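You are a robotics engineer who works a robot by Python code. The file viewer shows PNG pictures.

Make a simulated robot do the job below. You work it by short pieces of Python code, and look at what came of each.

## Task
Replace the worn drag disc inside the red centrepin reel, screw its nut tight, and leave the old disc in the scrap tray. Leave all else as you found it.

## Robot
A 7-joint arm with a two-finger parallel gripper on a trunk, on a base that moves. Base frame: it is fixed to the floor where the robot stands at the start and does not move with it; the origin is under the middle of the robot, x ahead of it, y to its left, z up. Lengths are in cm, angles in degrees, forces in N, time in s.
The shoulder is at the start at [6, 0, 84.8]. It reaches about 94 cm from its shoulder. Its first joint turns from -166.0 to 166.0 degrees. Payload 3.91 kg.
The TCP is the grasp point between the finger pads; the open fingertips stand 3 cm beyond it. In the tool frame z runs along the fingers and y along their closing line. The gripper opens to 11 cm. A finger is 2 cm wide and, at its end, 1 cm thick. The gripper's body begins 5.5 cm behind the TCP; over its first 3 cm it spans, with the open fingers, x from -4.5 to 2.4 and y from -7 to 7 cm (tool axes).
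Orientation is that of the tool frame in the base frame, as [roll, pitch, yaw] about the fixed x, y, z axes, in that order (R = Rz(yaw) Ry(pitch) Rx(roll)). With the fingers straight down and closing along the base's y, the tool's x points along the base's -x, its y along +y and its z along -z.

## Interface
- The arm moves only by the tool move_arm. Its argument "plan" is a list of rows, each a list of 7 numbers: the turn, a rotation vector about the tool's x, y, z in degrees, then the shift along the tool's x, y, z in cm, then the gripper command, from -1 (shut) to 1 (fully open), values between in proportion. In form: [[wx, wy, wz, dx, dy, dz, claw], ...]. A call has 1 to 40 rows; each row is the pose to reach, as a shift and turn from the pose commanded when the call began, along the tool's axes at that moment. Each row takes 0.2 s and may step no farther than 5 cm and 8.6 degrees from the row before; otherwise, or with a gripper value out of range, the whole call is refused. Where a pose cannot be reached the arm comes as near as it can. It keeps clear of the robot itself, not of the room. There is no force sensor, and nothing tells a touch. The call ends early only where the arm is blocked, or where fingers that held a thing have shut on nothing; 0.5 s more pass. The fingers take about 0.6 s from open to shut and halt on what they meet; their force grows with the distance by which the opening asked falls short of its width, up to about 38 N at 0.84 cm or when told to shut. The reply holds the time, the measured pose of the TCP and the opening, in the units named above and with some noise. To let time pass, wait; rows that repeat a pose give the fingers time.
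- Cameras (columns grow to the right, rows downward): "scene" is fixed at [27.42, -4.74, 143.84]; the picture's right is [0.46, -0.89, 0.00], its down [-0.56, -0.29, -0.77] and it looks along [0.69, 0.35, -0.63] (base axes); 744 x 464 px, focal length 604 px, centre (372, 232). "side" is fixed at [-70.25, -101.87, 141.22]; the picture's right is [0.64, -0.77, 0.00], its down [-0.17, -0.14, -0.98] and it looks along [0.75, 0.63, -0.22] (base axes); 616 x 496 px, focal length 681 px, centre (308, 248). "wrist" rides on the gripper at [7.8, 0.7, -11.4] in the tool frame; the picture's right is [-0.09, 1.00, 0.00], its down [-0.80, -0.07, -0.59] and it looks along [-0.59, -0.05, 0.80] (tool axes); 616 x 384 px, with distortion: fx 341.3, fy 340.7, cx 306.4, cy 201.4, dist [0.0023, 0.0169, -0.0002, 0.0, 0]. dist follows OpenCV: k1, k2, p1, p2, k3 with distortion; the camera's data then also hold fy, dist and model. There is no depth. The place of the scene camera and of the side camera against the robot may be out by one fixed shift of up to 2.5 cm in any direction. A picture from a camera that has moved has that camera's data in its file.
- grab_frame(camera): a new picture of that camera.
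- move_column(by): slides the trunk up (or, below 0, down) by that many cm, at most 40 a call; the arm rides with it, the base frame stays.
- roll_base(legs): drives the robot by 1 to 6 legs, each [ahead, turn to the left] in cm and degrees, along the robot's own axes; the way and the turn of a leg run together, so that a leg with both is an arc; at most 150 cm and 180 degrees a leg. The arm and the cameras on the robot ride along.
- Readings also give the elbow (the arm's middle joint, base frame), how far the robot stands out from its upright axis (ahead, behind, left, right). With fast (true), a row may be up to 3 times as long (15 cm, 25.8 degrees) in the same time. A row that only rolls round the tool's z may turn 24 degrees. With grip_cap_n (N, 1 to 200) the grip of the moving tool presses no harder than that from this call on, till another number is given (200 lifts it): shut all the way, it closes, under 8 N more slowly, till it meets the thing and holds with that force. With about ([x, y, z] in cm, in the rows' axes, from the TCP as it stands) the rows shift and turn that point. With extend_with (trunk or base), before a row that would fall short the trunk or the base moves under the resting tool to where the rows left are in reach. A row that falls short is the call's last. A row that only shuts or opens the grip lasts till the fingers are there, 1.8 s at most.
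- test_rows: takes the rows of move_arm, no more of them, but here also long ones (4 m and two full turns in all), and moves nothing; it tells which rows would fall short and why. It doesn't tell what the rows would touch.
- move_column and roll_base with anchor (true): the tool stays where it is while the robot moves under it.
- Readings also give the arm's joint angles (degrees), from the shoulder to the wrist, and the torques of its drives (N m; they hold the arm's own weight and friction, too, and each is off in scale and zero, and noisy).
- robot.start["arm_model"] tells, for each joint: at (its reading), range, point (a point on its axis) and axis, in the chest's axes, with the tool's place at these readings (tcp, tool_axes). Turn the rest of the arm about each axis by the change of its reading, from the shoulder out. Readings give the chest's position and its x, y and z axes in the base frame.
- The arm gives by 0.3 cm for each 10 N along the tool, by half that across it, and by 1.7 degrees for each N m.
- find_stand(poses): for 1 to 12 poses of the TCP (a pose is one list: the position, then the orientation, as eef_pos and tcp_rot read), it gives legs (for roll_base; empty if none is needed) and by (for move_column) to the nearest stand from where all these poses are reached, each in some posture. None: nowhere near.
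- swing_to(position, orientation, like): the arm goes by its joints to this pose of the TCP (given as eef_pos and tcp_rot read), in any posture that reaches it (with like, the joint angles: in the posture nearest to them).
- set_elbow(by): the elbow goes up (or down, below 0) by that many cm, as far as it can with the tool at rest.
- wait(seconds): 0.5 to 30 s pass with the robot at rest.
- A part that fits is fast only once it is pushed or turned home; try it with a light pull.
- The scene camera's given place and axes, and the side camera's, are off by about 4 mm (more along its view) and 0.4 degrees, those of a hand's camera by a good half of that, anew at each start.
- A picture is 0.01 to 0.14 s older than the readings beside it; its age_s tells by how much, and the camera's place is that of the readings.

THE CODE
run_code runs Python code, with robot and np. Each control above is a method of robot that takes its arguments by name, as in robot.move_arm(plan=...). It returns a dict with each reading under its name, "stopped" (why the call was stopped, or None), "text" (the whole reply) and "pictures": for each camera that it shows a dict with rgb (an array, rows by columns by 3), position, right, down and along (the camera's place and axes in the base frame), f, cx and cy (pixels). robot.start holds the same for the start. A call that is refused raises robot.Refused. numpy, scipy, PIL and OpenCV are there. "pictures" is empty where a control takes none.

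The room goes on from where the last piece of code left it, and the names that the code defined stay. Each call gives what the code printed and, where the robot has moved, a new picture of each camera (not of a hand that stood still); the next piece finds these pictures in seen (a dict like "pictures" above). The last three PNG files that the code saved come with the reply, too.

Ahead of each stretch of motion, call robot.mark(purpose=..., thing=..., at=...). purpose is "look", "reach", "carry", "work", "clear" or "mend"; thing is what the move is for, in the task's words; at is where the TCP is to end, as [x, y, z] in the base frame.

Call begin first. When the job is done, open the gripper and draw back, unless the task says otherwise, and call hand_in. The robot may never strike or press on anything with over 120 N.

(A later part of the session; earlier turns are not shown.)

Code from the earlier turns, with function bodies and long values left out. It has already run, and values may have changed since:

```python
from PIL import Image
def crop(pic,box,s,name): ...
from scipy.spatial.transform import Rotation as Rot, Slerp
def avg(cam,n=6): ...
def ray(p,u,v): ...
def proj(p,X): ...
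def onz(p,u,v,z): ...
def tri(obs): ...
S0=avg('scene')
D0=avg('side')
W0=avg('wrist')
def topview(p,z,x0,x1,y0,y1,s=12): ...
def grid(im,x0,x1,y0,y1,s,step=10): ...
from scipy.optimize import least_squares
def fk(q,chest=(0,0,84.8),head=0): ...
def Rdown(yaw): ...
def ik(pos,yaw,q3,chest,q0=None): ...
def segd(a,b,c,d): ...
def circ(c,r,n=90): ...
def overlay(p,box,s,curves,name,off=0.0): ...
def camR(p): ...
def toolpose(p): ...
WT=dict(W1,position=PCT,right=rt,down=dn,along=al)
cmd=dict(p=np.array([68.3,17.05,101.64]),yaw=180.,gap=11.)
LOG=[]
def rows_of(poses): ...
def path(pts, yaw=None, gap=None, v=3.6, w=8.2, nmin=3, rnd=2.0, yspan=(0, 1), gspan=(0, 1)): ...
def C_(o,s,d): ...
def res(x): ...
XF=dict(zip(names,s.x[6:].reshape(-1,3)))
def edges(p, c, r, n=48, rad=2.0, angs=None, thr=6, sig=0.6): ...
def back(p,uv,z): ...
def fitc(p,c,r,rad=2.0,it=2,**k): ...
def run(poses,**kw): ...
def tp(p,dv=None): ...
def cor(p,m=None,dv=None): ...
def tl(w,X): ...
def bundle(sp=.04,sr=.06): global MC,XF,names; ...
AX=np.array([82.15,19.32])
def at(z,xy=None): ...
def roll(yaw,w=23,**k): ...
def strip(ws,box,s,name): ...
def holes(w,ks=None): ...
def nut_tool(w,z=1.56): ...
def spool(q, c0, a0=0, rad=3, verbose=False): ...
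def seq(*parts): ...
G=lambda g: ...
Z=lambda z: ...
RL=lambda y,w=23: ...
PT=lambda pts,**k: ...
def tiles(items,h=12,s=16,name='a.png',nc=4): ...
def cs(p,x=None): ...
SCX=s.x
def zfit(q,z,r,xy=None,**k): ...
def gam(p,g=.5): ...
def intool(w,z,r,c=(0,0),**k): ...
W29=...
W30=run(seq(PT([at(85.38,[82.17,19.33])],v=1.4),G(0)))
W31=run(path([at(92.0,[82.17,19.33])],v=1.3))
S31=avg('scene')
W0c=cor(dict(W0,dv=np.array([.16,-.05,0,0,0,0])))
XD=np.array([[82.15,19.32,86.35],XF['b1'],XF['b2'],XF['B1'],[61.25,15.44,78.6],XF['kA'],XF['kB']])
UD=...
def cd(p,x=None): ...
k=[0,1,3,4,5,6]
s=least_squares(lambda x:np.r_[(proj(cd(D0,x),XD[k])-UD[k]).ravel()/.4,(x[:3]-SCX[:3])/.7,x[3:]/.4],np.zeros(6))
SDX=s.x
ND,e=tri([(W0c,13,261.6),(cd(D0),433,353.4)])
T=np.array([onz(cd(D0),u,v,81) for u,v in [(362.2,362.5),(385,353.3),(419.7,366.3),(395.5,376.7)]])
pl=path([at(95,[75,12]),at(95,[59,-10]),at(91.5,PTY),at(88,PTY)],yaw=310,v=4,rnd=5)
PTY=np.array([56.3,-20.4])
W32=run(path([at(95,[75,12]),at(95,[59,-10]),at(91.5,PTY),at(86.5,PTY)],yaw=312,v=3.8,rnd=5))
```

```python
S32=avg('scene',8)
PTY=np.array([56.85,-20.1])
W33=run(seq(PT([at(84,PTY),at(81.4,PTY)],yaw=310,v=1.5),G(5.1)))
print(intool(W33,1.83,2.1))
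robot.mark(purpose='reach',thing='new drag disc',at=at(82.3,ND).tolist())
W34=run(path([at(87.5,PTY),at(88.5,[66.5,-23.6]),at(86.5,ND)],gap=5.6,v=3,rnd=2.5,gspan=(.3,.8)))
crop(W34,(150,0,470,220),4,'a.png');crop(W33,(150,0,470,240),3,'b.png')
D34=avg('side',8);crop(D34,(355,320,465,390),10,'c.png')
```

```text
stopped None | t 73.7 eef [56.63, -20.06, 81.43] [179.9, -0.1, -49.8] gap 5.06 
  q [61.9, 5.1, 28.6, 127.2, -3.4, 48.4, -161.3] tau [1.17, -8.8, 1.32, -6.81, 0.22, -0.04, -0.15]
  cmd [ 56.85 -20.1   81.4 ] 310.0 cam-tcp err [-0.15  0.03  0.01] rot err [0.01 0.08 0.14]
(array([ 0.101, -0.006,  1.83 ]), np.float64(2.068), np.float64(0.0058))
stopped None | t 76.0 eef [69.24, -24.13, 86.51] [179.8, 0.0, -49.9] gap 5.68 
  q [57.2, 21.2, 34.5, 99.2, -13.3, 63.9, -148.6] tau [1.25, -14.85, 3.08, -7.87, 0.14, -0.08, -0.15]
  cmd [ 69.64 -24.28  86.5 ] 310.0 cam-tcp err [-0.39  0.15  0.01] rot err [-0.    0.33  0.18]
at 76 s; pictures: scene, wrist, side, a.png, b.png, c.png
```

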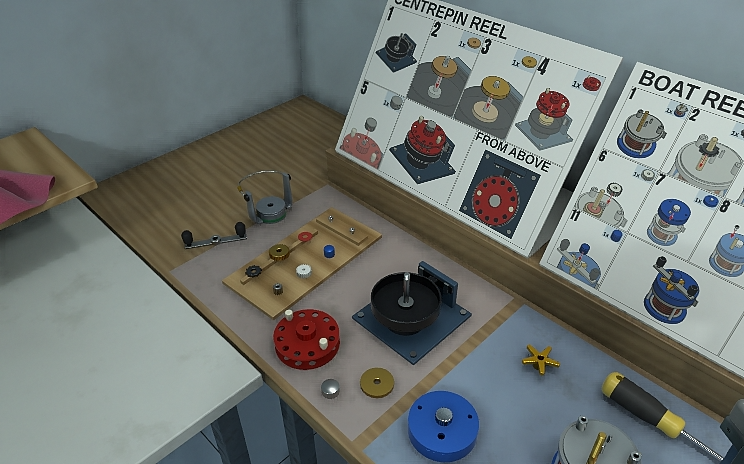

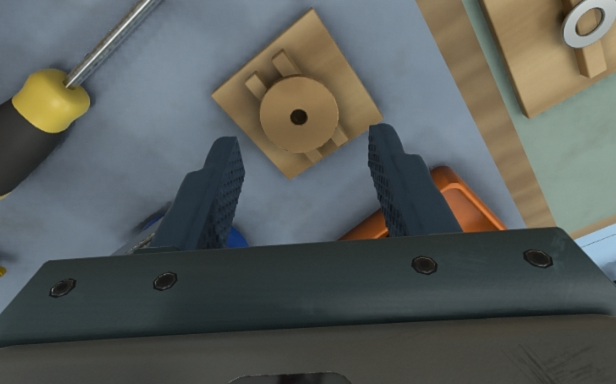

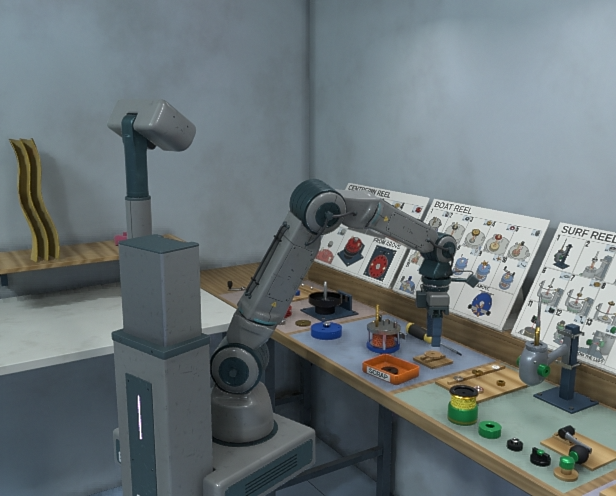

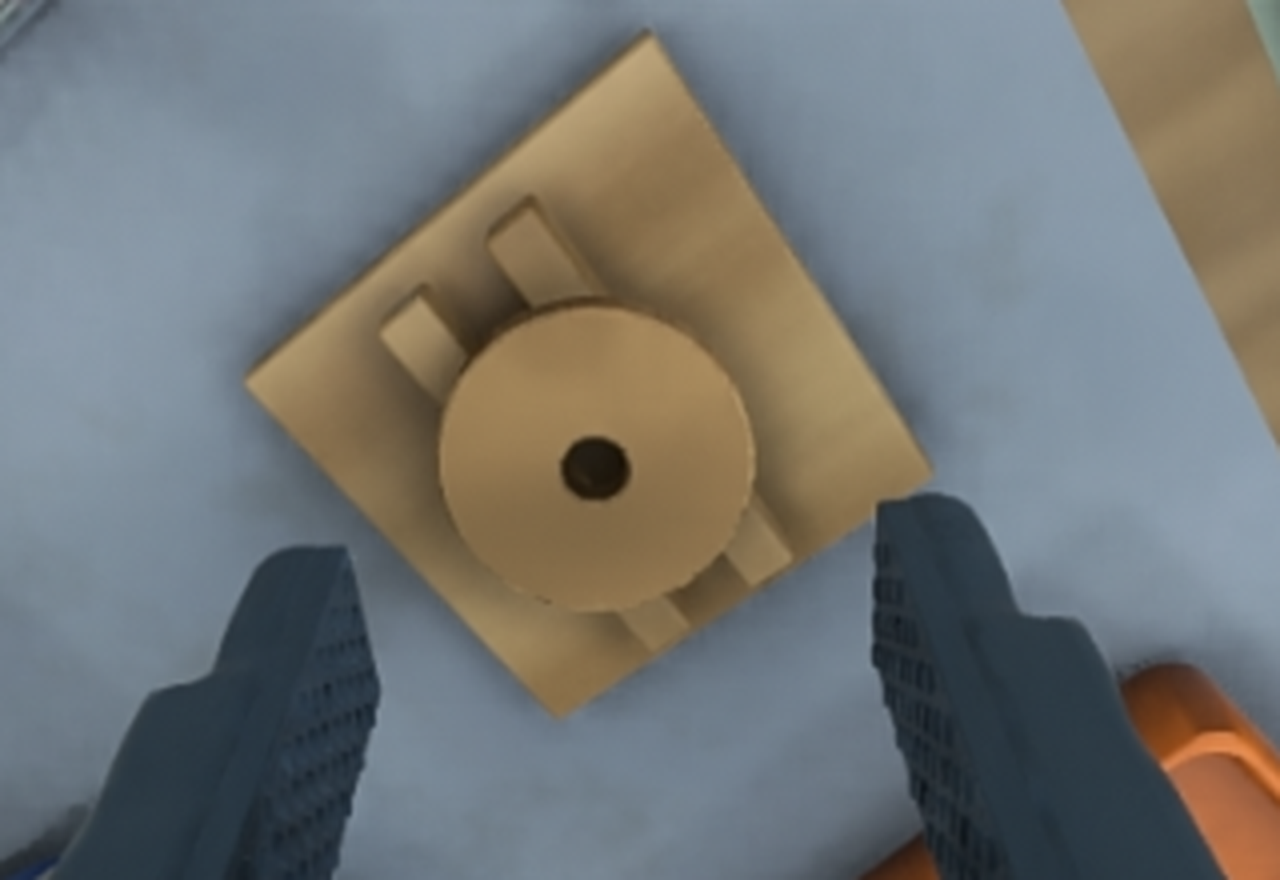

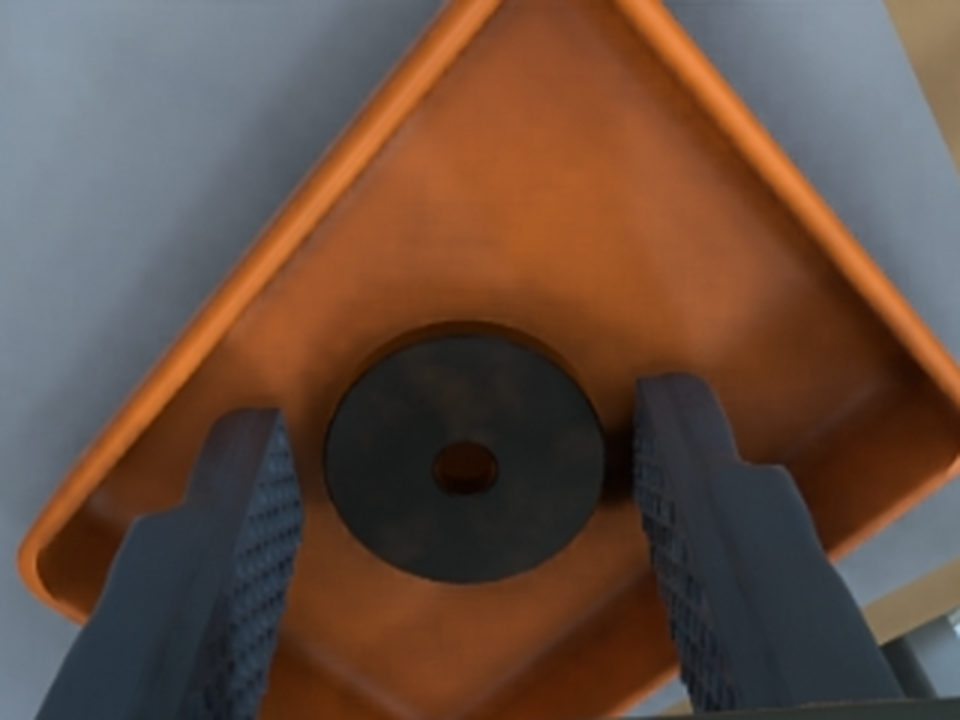

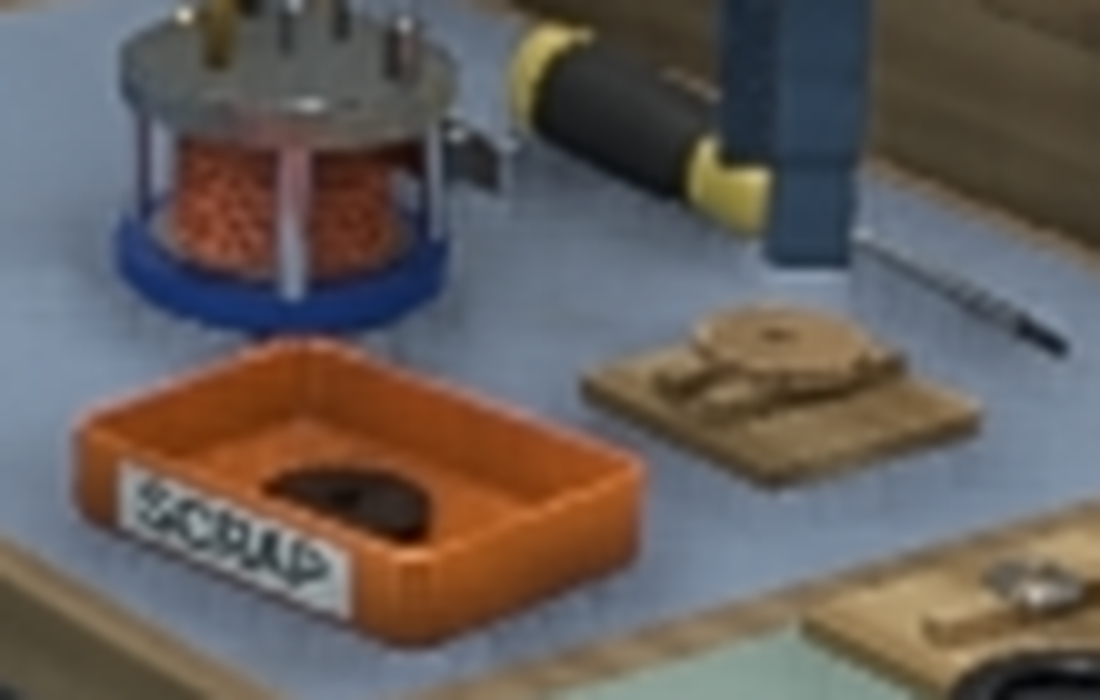

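```python
q=cor(W34);c0=back(q,[150+596/4,468/4],80.47)[0]
c,r_,e,_=fitc(q,c0,2.1,n=90);print(c,r_,e)
ch,rh,e,_=fitc(q,c0,.47);print(ch,rh,e)
print('old hole',intool(W32,1.83,.47,rad=1.5,angs=np.arange(0,360,8)),intool(W32,1.83,2.1,rad=1.5))
uv=proj(q,c);print(tri([(q,*uv),(W0c,13,261.6)]),tri([(q,*uv),(cd(D0),433,353.4)]))
zc=q['position'][2]-(q['position'][2]-c[2])*2.095/r_;print('z by size',zc,back(q,uv,zc))
Image.fromarray(grid(topview(q,79.9,64,76,-30,-18,80),64,76,-30,-18,80,1)).save('b.png')
```

```text
[ 70.0013367  -24.23696992  80.47      ] 2.1159512926147968 0.009290308946566128
[ 70.00843785 -24.21711631  80.47      ] 0.4541011874716438 0.00528579335724208
old hole (array([ 0.019, -0.036,  1.83 ]), np.float64(0.448), np.float64(0.0047)) (array([ 0.018, -0.031,  1.83 ]), np.float64(2.092), np.float64(0.0052))
(array([ 69.87, -24.31,  80.44]), [0.15, 0.15]) (array([ 69.94, -24.13,  80.27]), [0.04, 0.04])
z by size 80.64278283169116 [[ 70.04003366 -24.29769422  80.64278283]]
at 76 s; pictures: b.png
```

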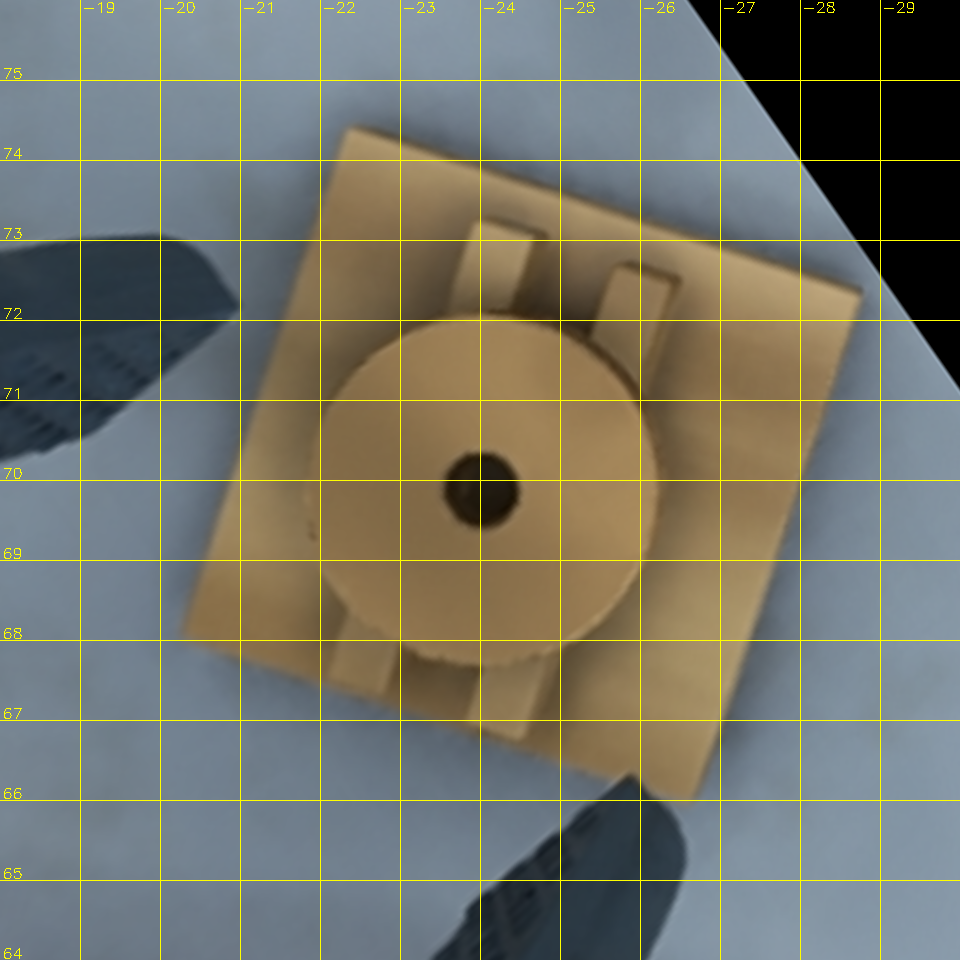

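```python
ND=np.array([69.97,-24.23,80.47])
W35=run(path([at(84.5,ND),at(82.3,ND)],yaw=322,gap=5.3,v=1.6))
print(intool(W35,1.83,2.1,angs=np.arange(0,360,4)),intool(W35,1.83,.45,angs=np.arange(0,360,8)))
crop(W35,(190,30,430,240),4.5,'a.png')
```

```text
stopped None | t 77.1 eef [69.79, -24.19, 82.29] [-179.9, 0.1, -37.9] gap 5.41 
  q [57.6, 24.9, 35.8, 102.1, -16.7, 58.6, -157.6] tau [0.68, -15.57, 2.95, -7.75, 0.06, -0.06, -0.06]
  cmd [ 69.97 -24.23  82.3 ] 322.0 cam-tcp err [-0.25  0.15  0.01] rot err [0.23 0.03 0.17]
(array([-0.12 ,  0.069,  1.83 ]), np.float64(2.138), np.float64(0.0083)) (array([-0.122,  0.069,  1.83 ]), np.float64(0.454), np.float64(0.0059))
at 77 s; pictures: scene, wrist, side, a.png
```

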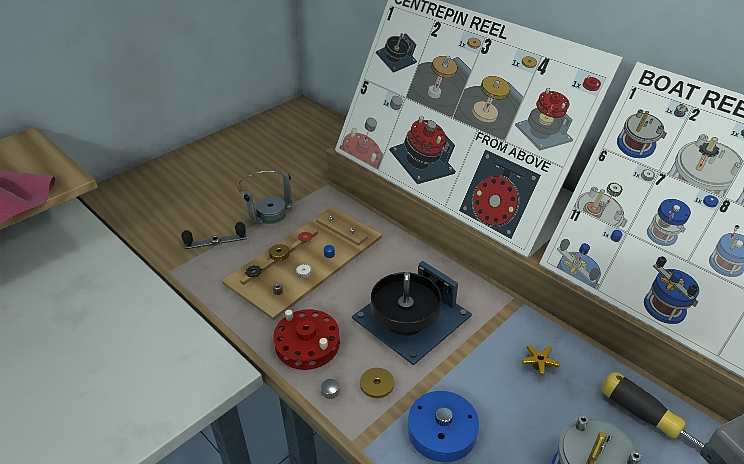

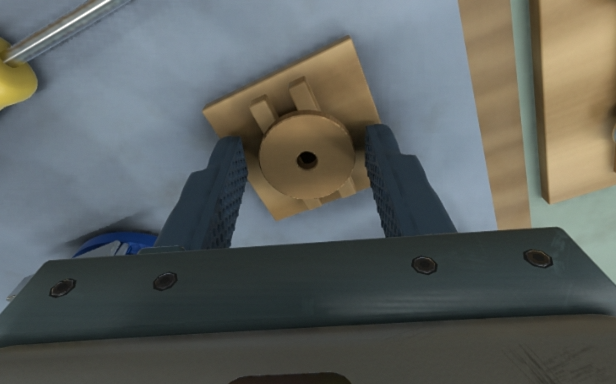

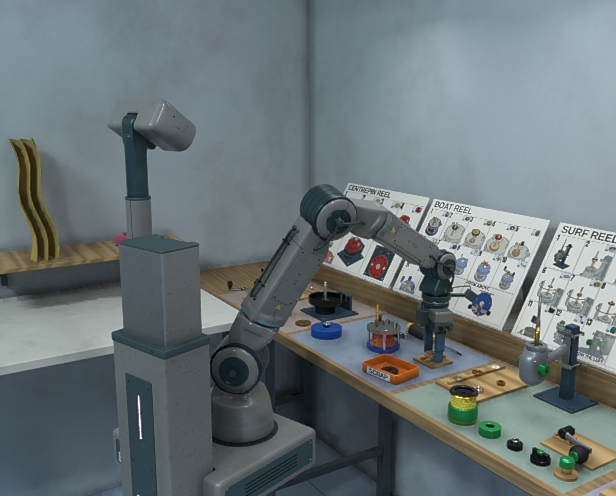

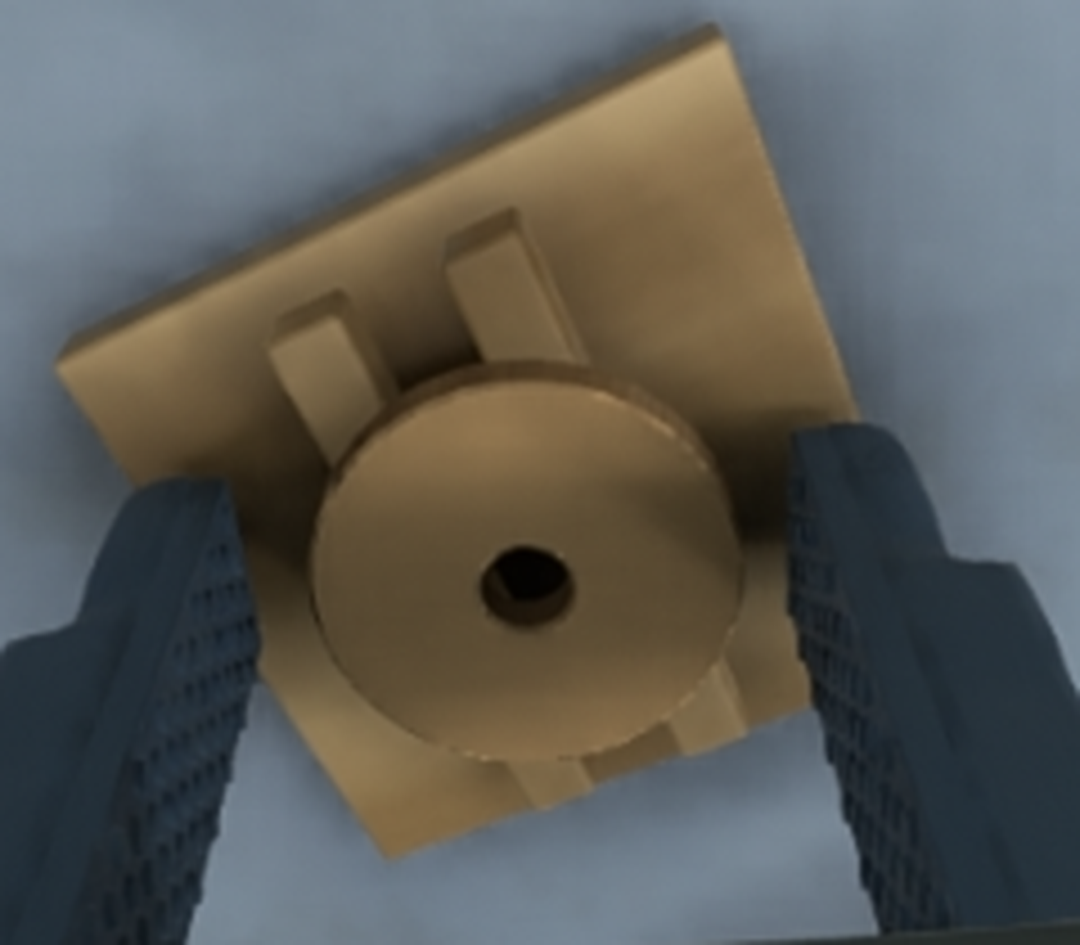

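```python
p=cmd['p']+Rdown(322)@[0,.1,-.15]
W36=run([(p,322,4.8),(p,322,0)])
ALL=np.arange(0,360,8)
print(intool(W36,1.8,2.1,rad=2),intool(W36,1.8,.45,angs=ALL))
assert 3.8<LOG[-1][1]['finger_gap']<4.4
robot.mark(purpose='carry',thing='new drag disc',at=at(85.3).tolist())
W37=run(path([at(90,ND),at(96,[73,-14]),at(95.5,[80.5,13]),at(93.6),at(91.5)],yaw=342,v=3.8,rnd=4,yspan=(.25,.95)))
print(intool(W37,1.8,2.1,rad=2),intool(W37,1.8,.45,angs=ALL))
def collar(w): return fitc(cor(w),at(82.95),1.105,angs=w['cmd']['yaw']+np.arange(-100,101,5),rad=3)[:3]
print('collar',collar(W37))
S37=avg('scene');crop(gam(S37,.7),(360,230,460,335),9,'a.png');strip([gam(W36,.7),gam(W37,.7)],(190,0,430,240),3.2,'b.png')
```

```text
stopped None | t 78.2 eef [69.69, -24.21, 82.5] [-179.9, 0.0, -37.9] gap 3.9 
  q [57.8, 24.8, 35.8, 101.9, -16.6, 58.8, -157.8] tau [0.71, -15.46, 3.24, -7.9, 0.06, -0.04, -0.1]
  cmd [ 69.91 -24.31  82.45] 322.0 cam-tcp err [-0.23  0.07 -0.04] rot err [0.14 0.08 0.1 ]
(array([-0.06 , -0.046,  1.8  ]), np.float64(2.137), np.float64(0.0048)) (array([-0.086, -0.032,  1.8  ]), np.float64(0.471), np.float64(0.0156))
stopped None | t 82.2 eef [81.81, 19.43, 91.57] [-180.0, -0.1, -18.1] gap 3.9 
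  q [7.1, 37.1, 46.6, 71.5, -26.4, 81.9, -125.0] tau [1.18, -19.43, 4.76, -8.36, 0.15, 0.08, -0.13]
  cmd [82.15 19.32 91.5 ] 342.0 cam-tcp err [-0.32  0.13 -0.  ] rot err [ 0.03 -0.11 -0.01]
(array([-0.052, -0.064,  1.8  ]), np.float64(2.129), np.float64(0.0073)) (array([-0.101, -0.04 ,  1.8  ]), np.float64(0.479), np.float64(0.0069))
collar (array([82.34322015, 19.25615888, 82.95      ]), np.float64(1.1087178027623938), np.float64(0.005296101425082078))
at 82 s; pictures: scene, wrist, side, a.png, b.png
```

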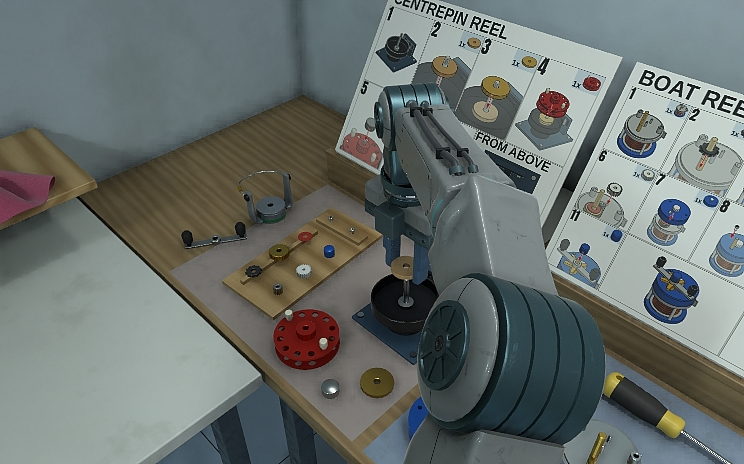

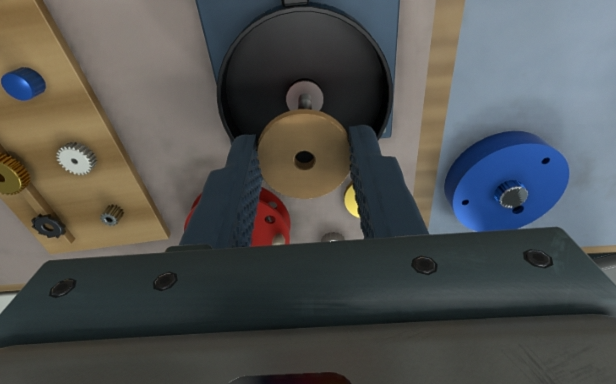

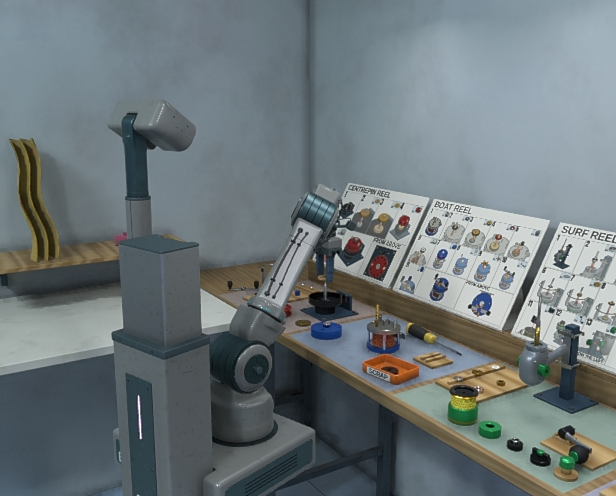

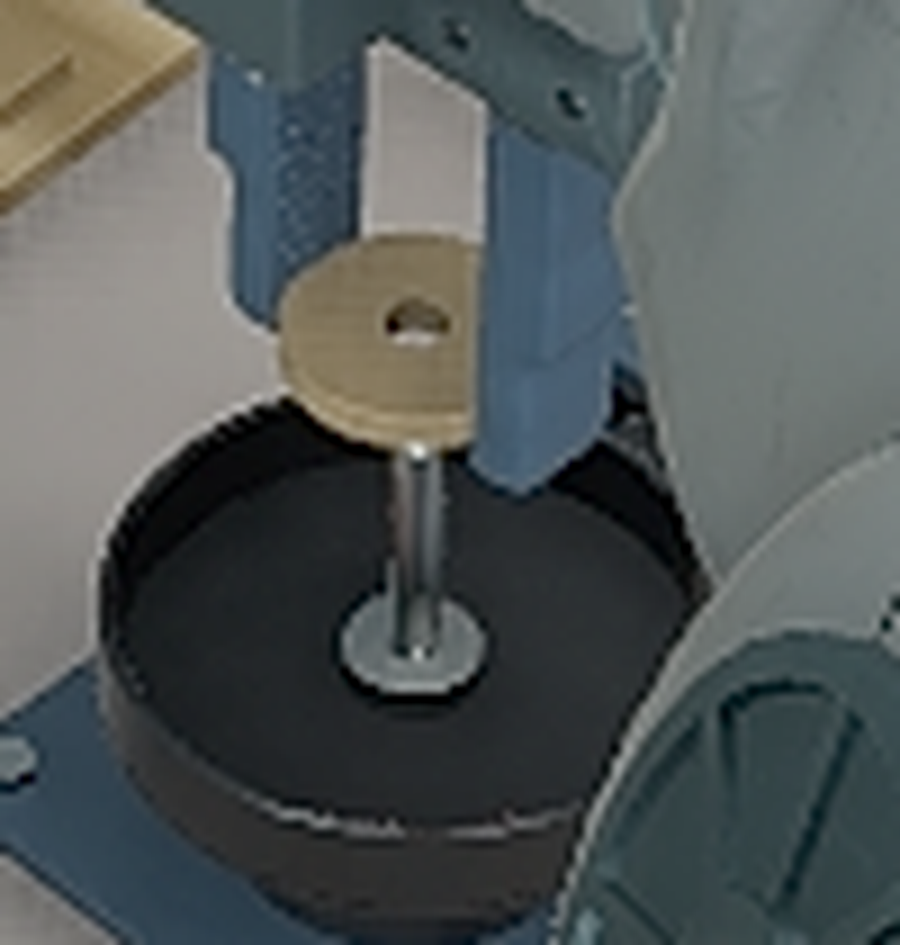

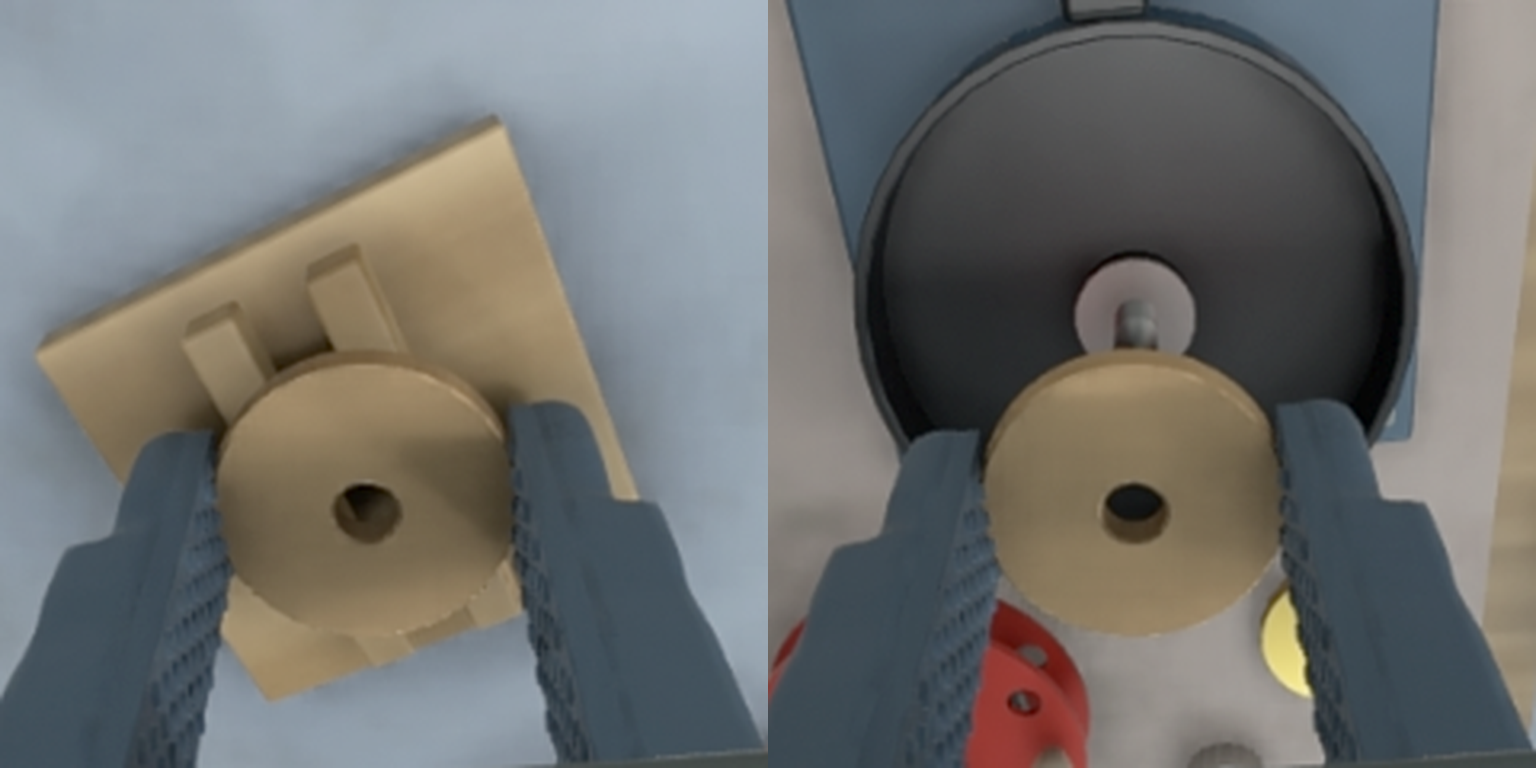

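```python
def fixed(w,capp):
    # wrist picture with its pose shifted so that the seen collar/disc centre falls on the axis
    return cor(w,dv=np.r_[AX-capp[:2],0,0,0,0])
qs=cs(S37)
print('scene collar',fitc(cs(S32),at(82.94),1.12,rad=1.5)[:3])
hs,r_,e,_=fitc(qs,back(qs,[406.3,265.8],89.8)[0],.46,rad=1.2);print(hs,r_,e)
ds,r_,e,_=fitc(qs,hs,2.1,rad=1.2,angs=np.r_[np.arange(10,110,5),np.arange(160,220,5)]);print(ds,r_,e)
cc=collar(W37)[0];qw=fixed(W37,cc)
uvw=proj(cor(WT),[-.08,-.042,1.8])
print(tri([(qw,*uvw),(qs,*proj(qs,hs))]),tri([(qw,*uvw),(qs,*proj(qs,ds))]))
# same for the old disc, whose place in the fingers is known
q31=cs(S31);h31=fitc(q31,back(q31,[406.5,264.2],90.15)[0],.46,rad=1.2)[0]
c31=collar(W31)[0];print('old',tri([(fixed(W31,c31),*proj(cor(WT),[.02,-.033,1.83])),(q31,*proj(q31,h31))]),'expected',(W31['cmd']['p']+np.r_[AX-c31[:2],0]+Rdown(342)@[.02,-.033,1.83]).round(2))
for w in (W29,W30):
    print('pin tip',fitc(cor(w),at(88.3),.335,rad=3)[:3],'disc',fitc(cor(gam(w)),at(83.55),2.1,rad=3,thr=3,angs=342+np.r_[np.arange(-60,61,4),np.arange(125,165,4),np.arange(195,235,4)])[:3])
overlay(qs,(385,250,430,315),16,[circ(hs,.46,16),circ(hs,2.1,50),circ(hs-[0,0,.6],2.1,50),circ(at(82.94),1.12,30)],'a.png')
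overlay(dict(cor(WT),rgb=W37['rgb']),(245,100,365,210),9,[circ([-.08,-.042,1.8],.46,24),circ([-.08,-.042,1.8],2.12,80)],'b.png')
```

```text
scene collar (array([82.13955392, 19.31196178, 82.94      ]), np.float64(1.1195057442257803), np.float64(0.014825726912099713))
[82.11491764 19.44180206 89.8       ] 0.46446624947184845 0.028896813048492426
[82.08677751 19.50296361 89.8       ] 2.0136600249203855 0.016277368828370498
(array([82.  , 19.4 , 89.91]), [0.0, 0.0]) (array([81.99, 19.43, 89.89]), [0.03, 0.03])
old (array([82.12, 19.47, 90.09]), [0.0, 0.0]) expected [82.16 19.46 90.17]
pin tip (array([82.13065086, 19.39935951, 88.3       ]), np.float64(0.4072813932862838), np.float64(0.0041843248823768)) disc (array([82.14097806, 19.36014197, 83.55      ]), np.float64(2.094020690581927), np.float64(0.011036275155520414))
pin tip (array([82.11601079, 19.4237472 , 88.3       ]), np.float64(0.33188256750969913), np.float64(0.007414622467266818)) disc (array([82.20307578, 19.35435611, 83.55      ]), np.float64(2.09887115891217), np.float64(0.007757747657210601))
at 82 s; pictures: a.png, b.png
```

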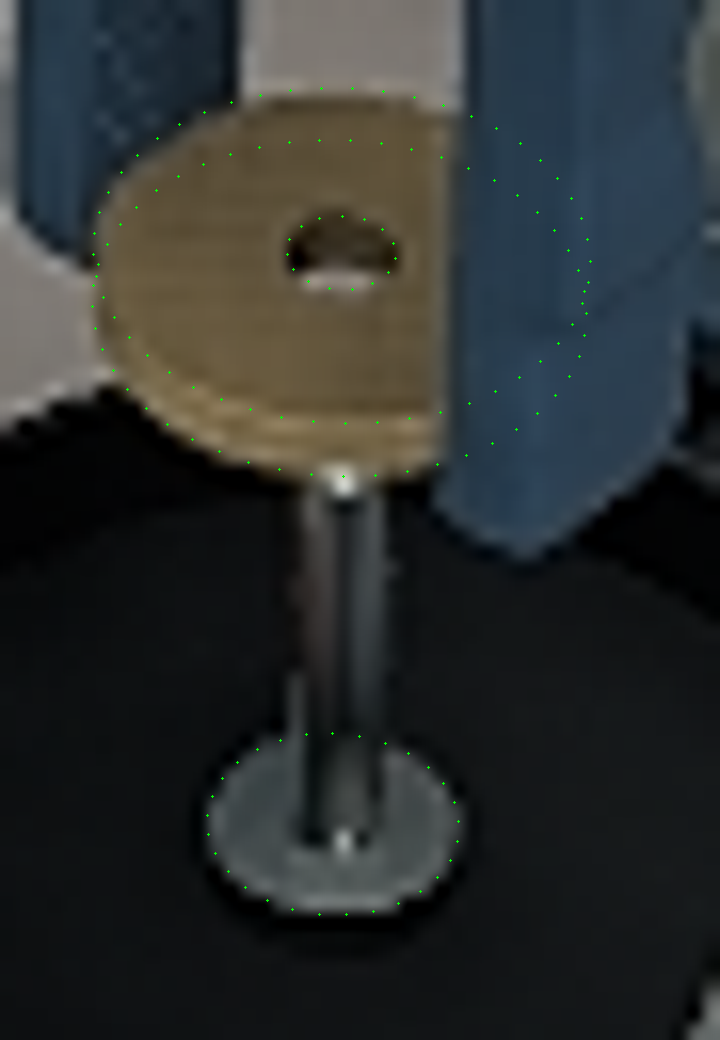

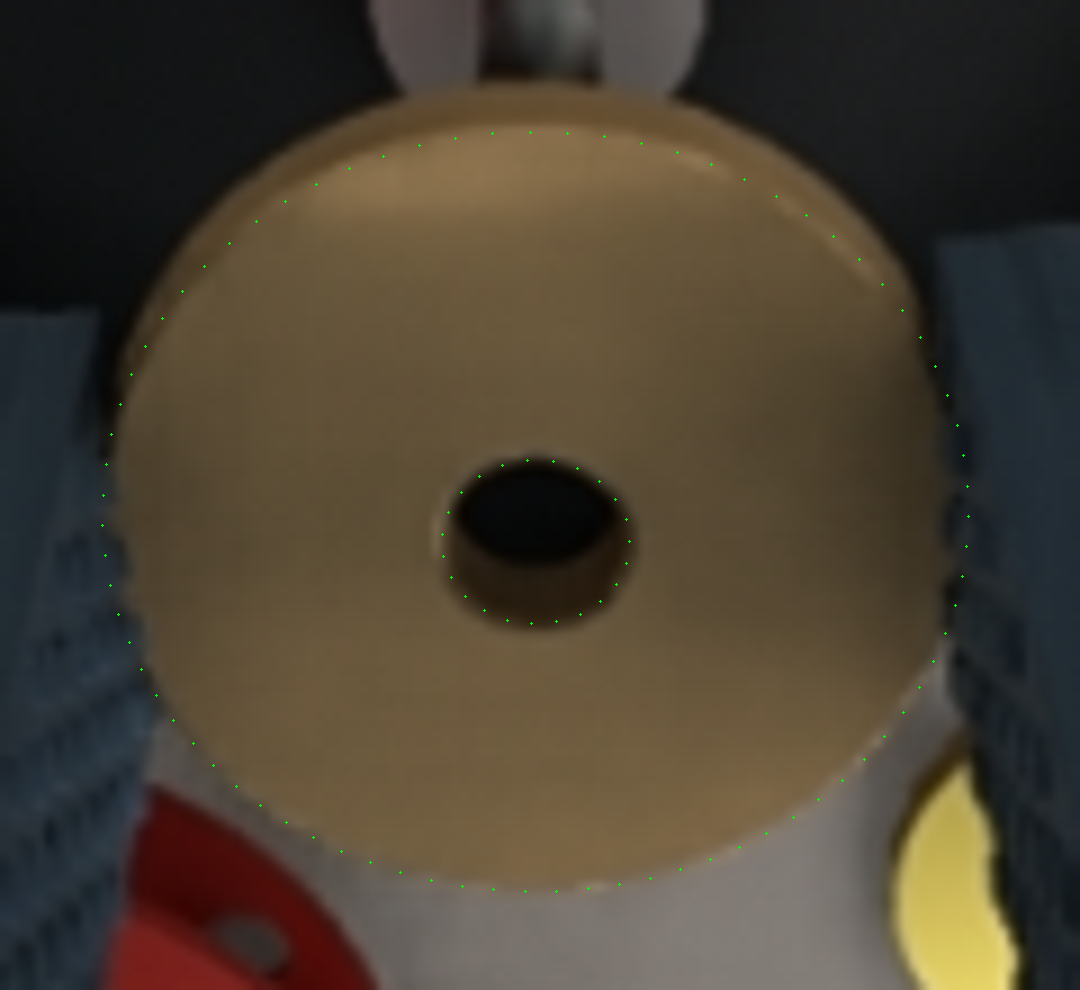

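```python
def offs(w,tool,capp):
    # where the held part's centre is against the pin (base x, y)
    return (w['cmd']['p']+Rdown(w['cmd']['yaw'])@tool-capp)[:2]
TD=np.array([.04,-.03,1.6])
print(offs(W37,TD,collar(W37)[0]))
W38=run(path([at(90.8,[82.27,19.26])],v=.5,nmin=2))
o=offs(W38,TD,collar(W38)[0]);print(o,collar(W38))
```

```text
[-0.14590738  0.08001214]
stopped None | t 83.0 eef [81.99, 19.33, 90.78] [-180.0, -0.1, -18.1] gap 3.9 
  q [7.1, 37.6, 46.3, 71.9, -26.6, 81.0, -125.0] tau [1.24, -19.41, 4.78, -7.83, 0.13, -0.01, -0.12]
  cmd [82.27 19.26 90.8 ] 342.0 cam-tcp err [-0.06  0.24 -0.05] rot err [-0.01 -0.05 -0.  ]
[ 0.16047305 -0.05512346] (array([82.15683972, 19.33129447, 82.95      ]), np.float64(1.108232141769486), np.float64(0.005255026004281627))
at 83 s; pictures: scene, wrist, side
```

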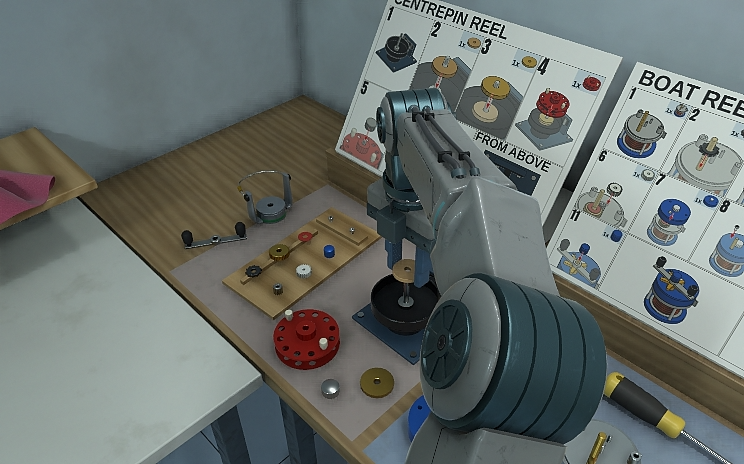

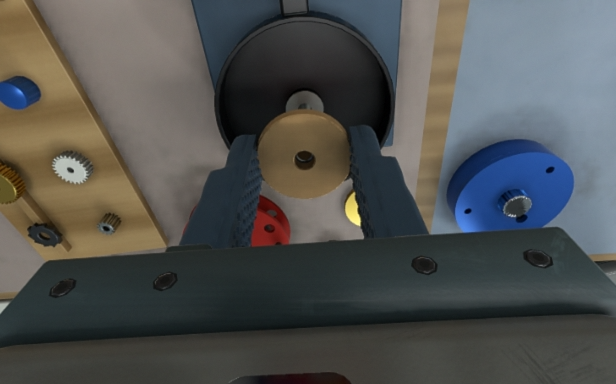

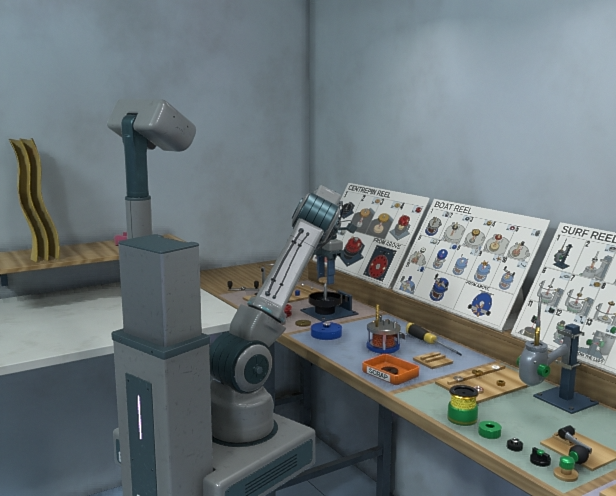

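```python
XY=np.array([82.115,19.31])
W39=run([(at(z,XY),342,0) for z in (90.68,90.55,90.4,90.25,90.1)])
print(intool(W39,1.6,2.1,rad=2));
S39=avg('scene');crop(gam(S39,.7),(375,240,440,320),12,'a.png');strip([gam(W38,.7),gam(W39,.7)],(240,70,370,210),5.9,'b.png')
```

```text
stopped None | t 84.3 eef [81.84, 19.47, 90.12] [-180.0, -0.1, -18.1] gap 3.9 
  q [7.3, 37.6, 46.3, 73.1, -26.7, 80.0, -124.7] tau [1.08, -19.22, 4.81, -7.9, 0.1, -0.02, -0.1]
  cmd [82.12 19.31 90.1 ] 342.0 cam-tcp err [-0.37 -0.    0.04] rot err [-0.01 -0.03  0.06]
(array([ 0.064, -0.046,  1.6  ]), np.float64(2.094), np.float64(0.0057))
at 84 s; pictures: scene, wrist, side, a.png, b.png
```

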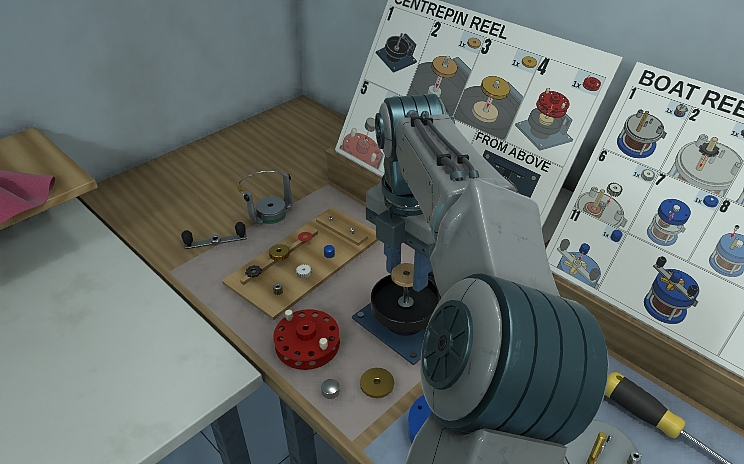

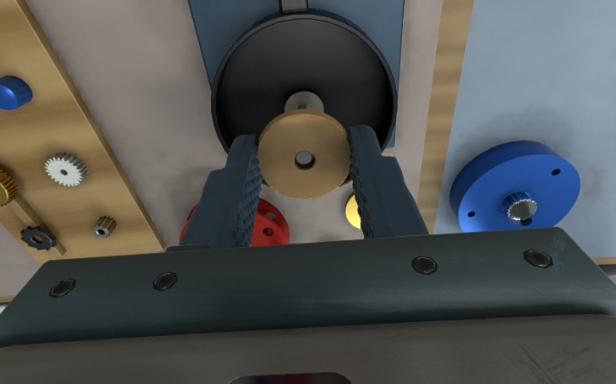

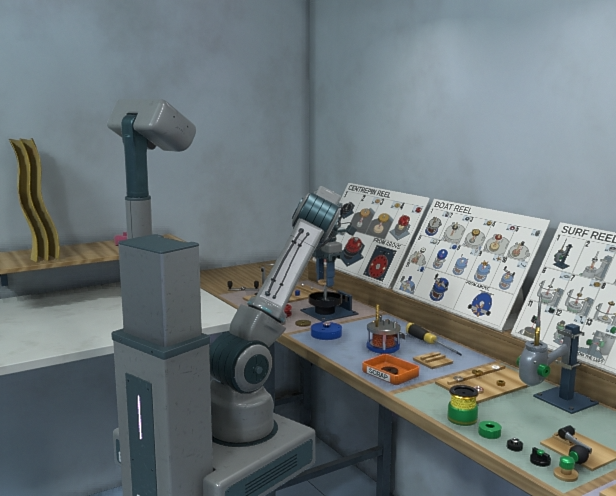

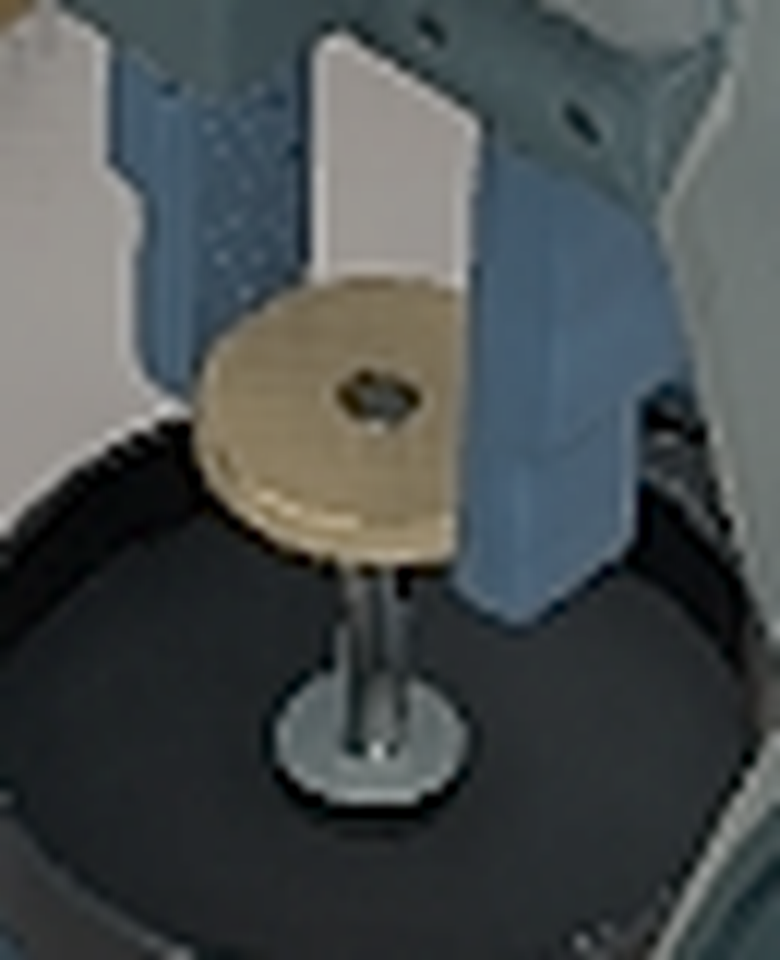

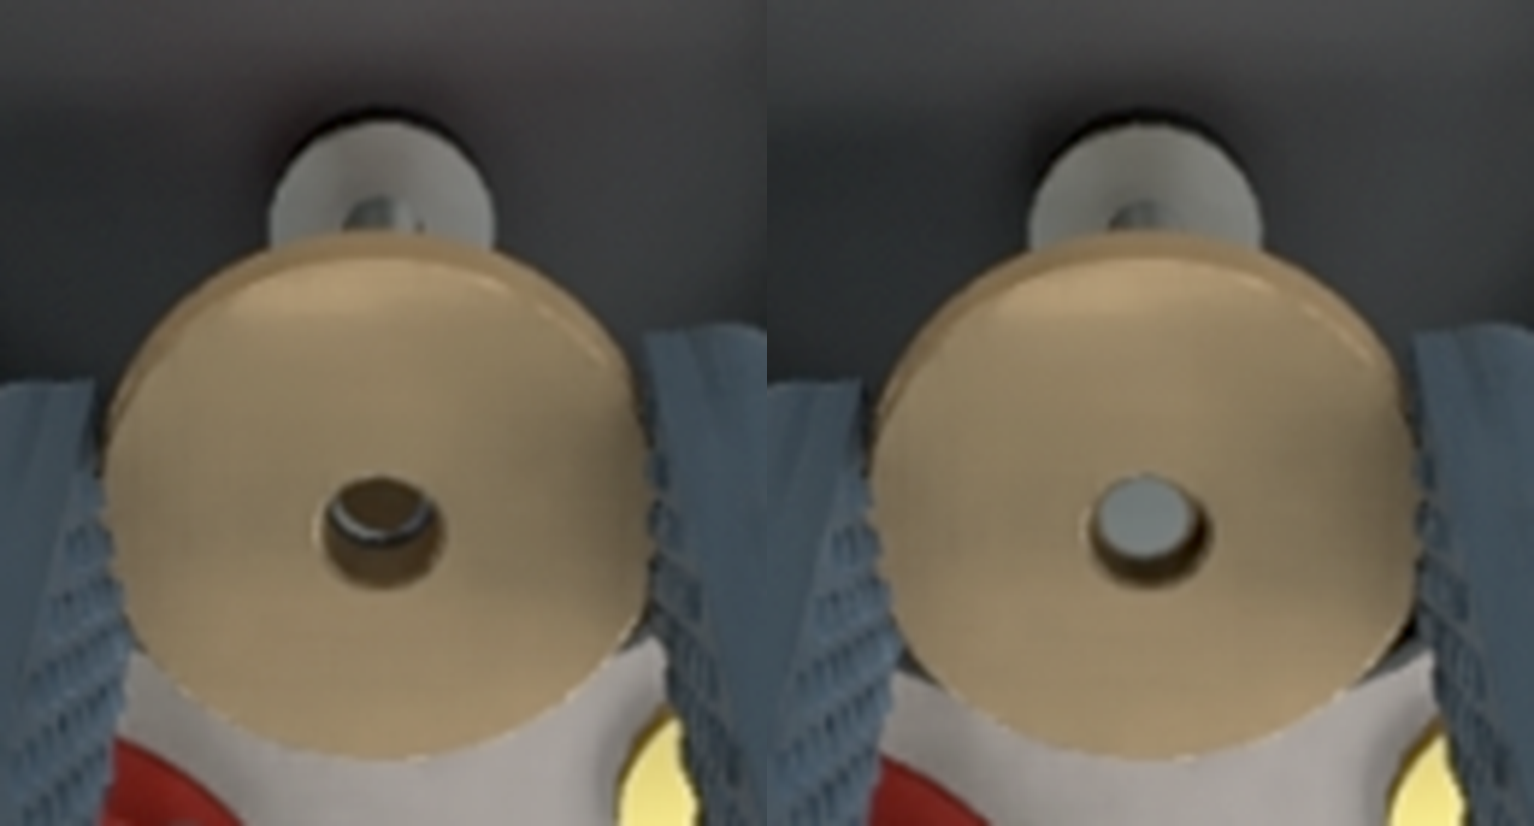

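```python
XY=np.array([82.12,19.32])
W40=run(path([at(85.08,XY)],v=.8))
print(intool(W40,1.6,2.1,rad=2))
S40=avg('scene');print(zfit(cs(S40),83.55,2.1,angs=np.r_[np.arange(10,50,4),np.arange(100,200,4)]))
crop(gam(S40,.7),(360,240,460,345),9,'a.png');crop(gam(W40,.7),(180,20,440,250),4.5,'b.png')
```

```text
stopped None | t 86.3 eef [81.87, 19.34, 85.09] [-180.0, -0.1, -18.1] gap 3.9 
  q [7.6, 39.4, 45.0, 78.6, -28.0, 73.2, -123.2] tau [0.6, -18.02, 4.48, -7.41, -0.06, -0.19, -0.04]
  cmd [82.12 19.32 85.08] 342.0 cam-tcp err [-0.22  0.15  0.02] rot err [ 0.06 -0.09  0.09]
(array([ 0.048, -0.035,  1.6  ]), np.float64(2.107), np.float64(0.0062))
(np.float64(83.385), np.float64(2.154), np.float64(0.066))
at 86 s; pictures: scene, wrist, side, a.png, b.png
```

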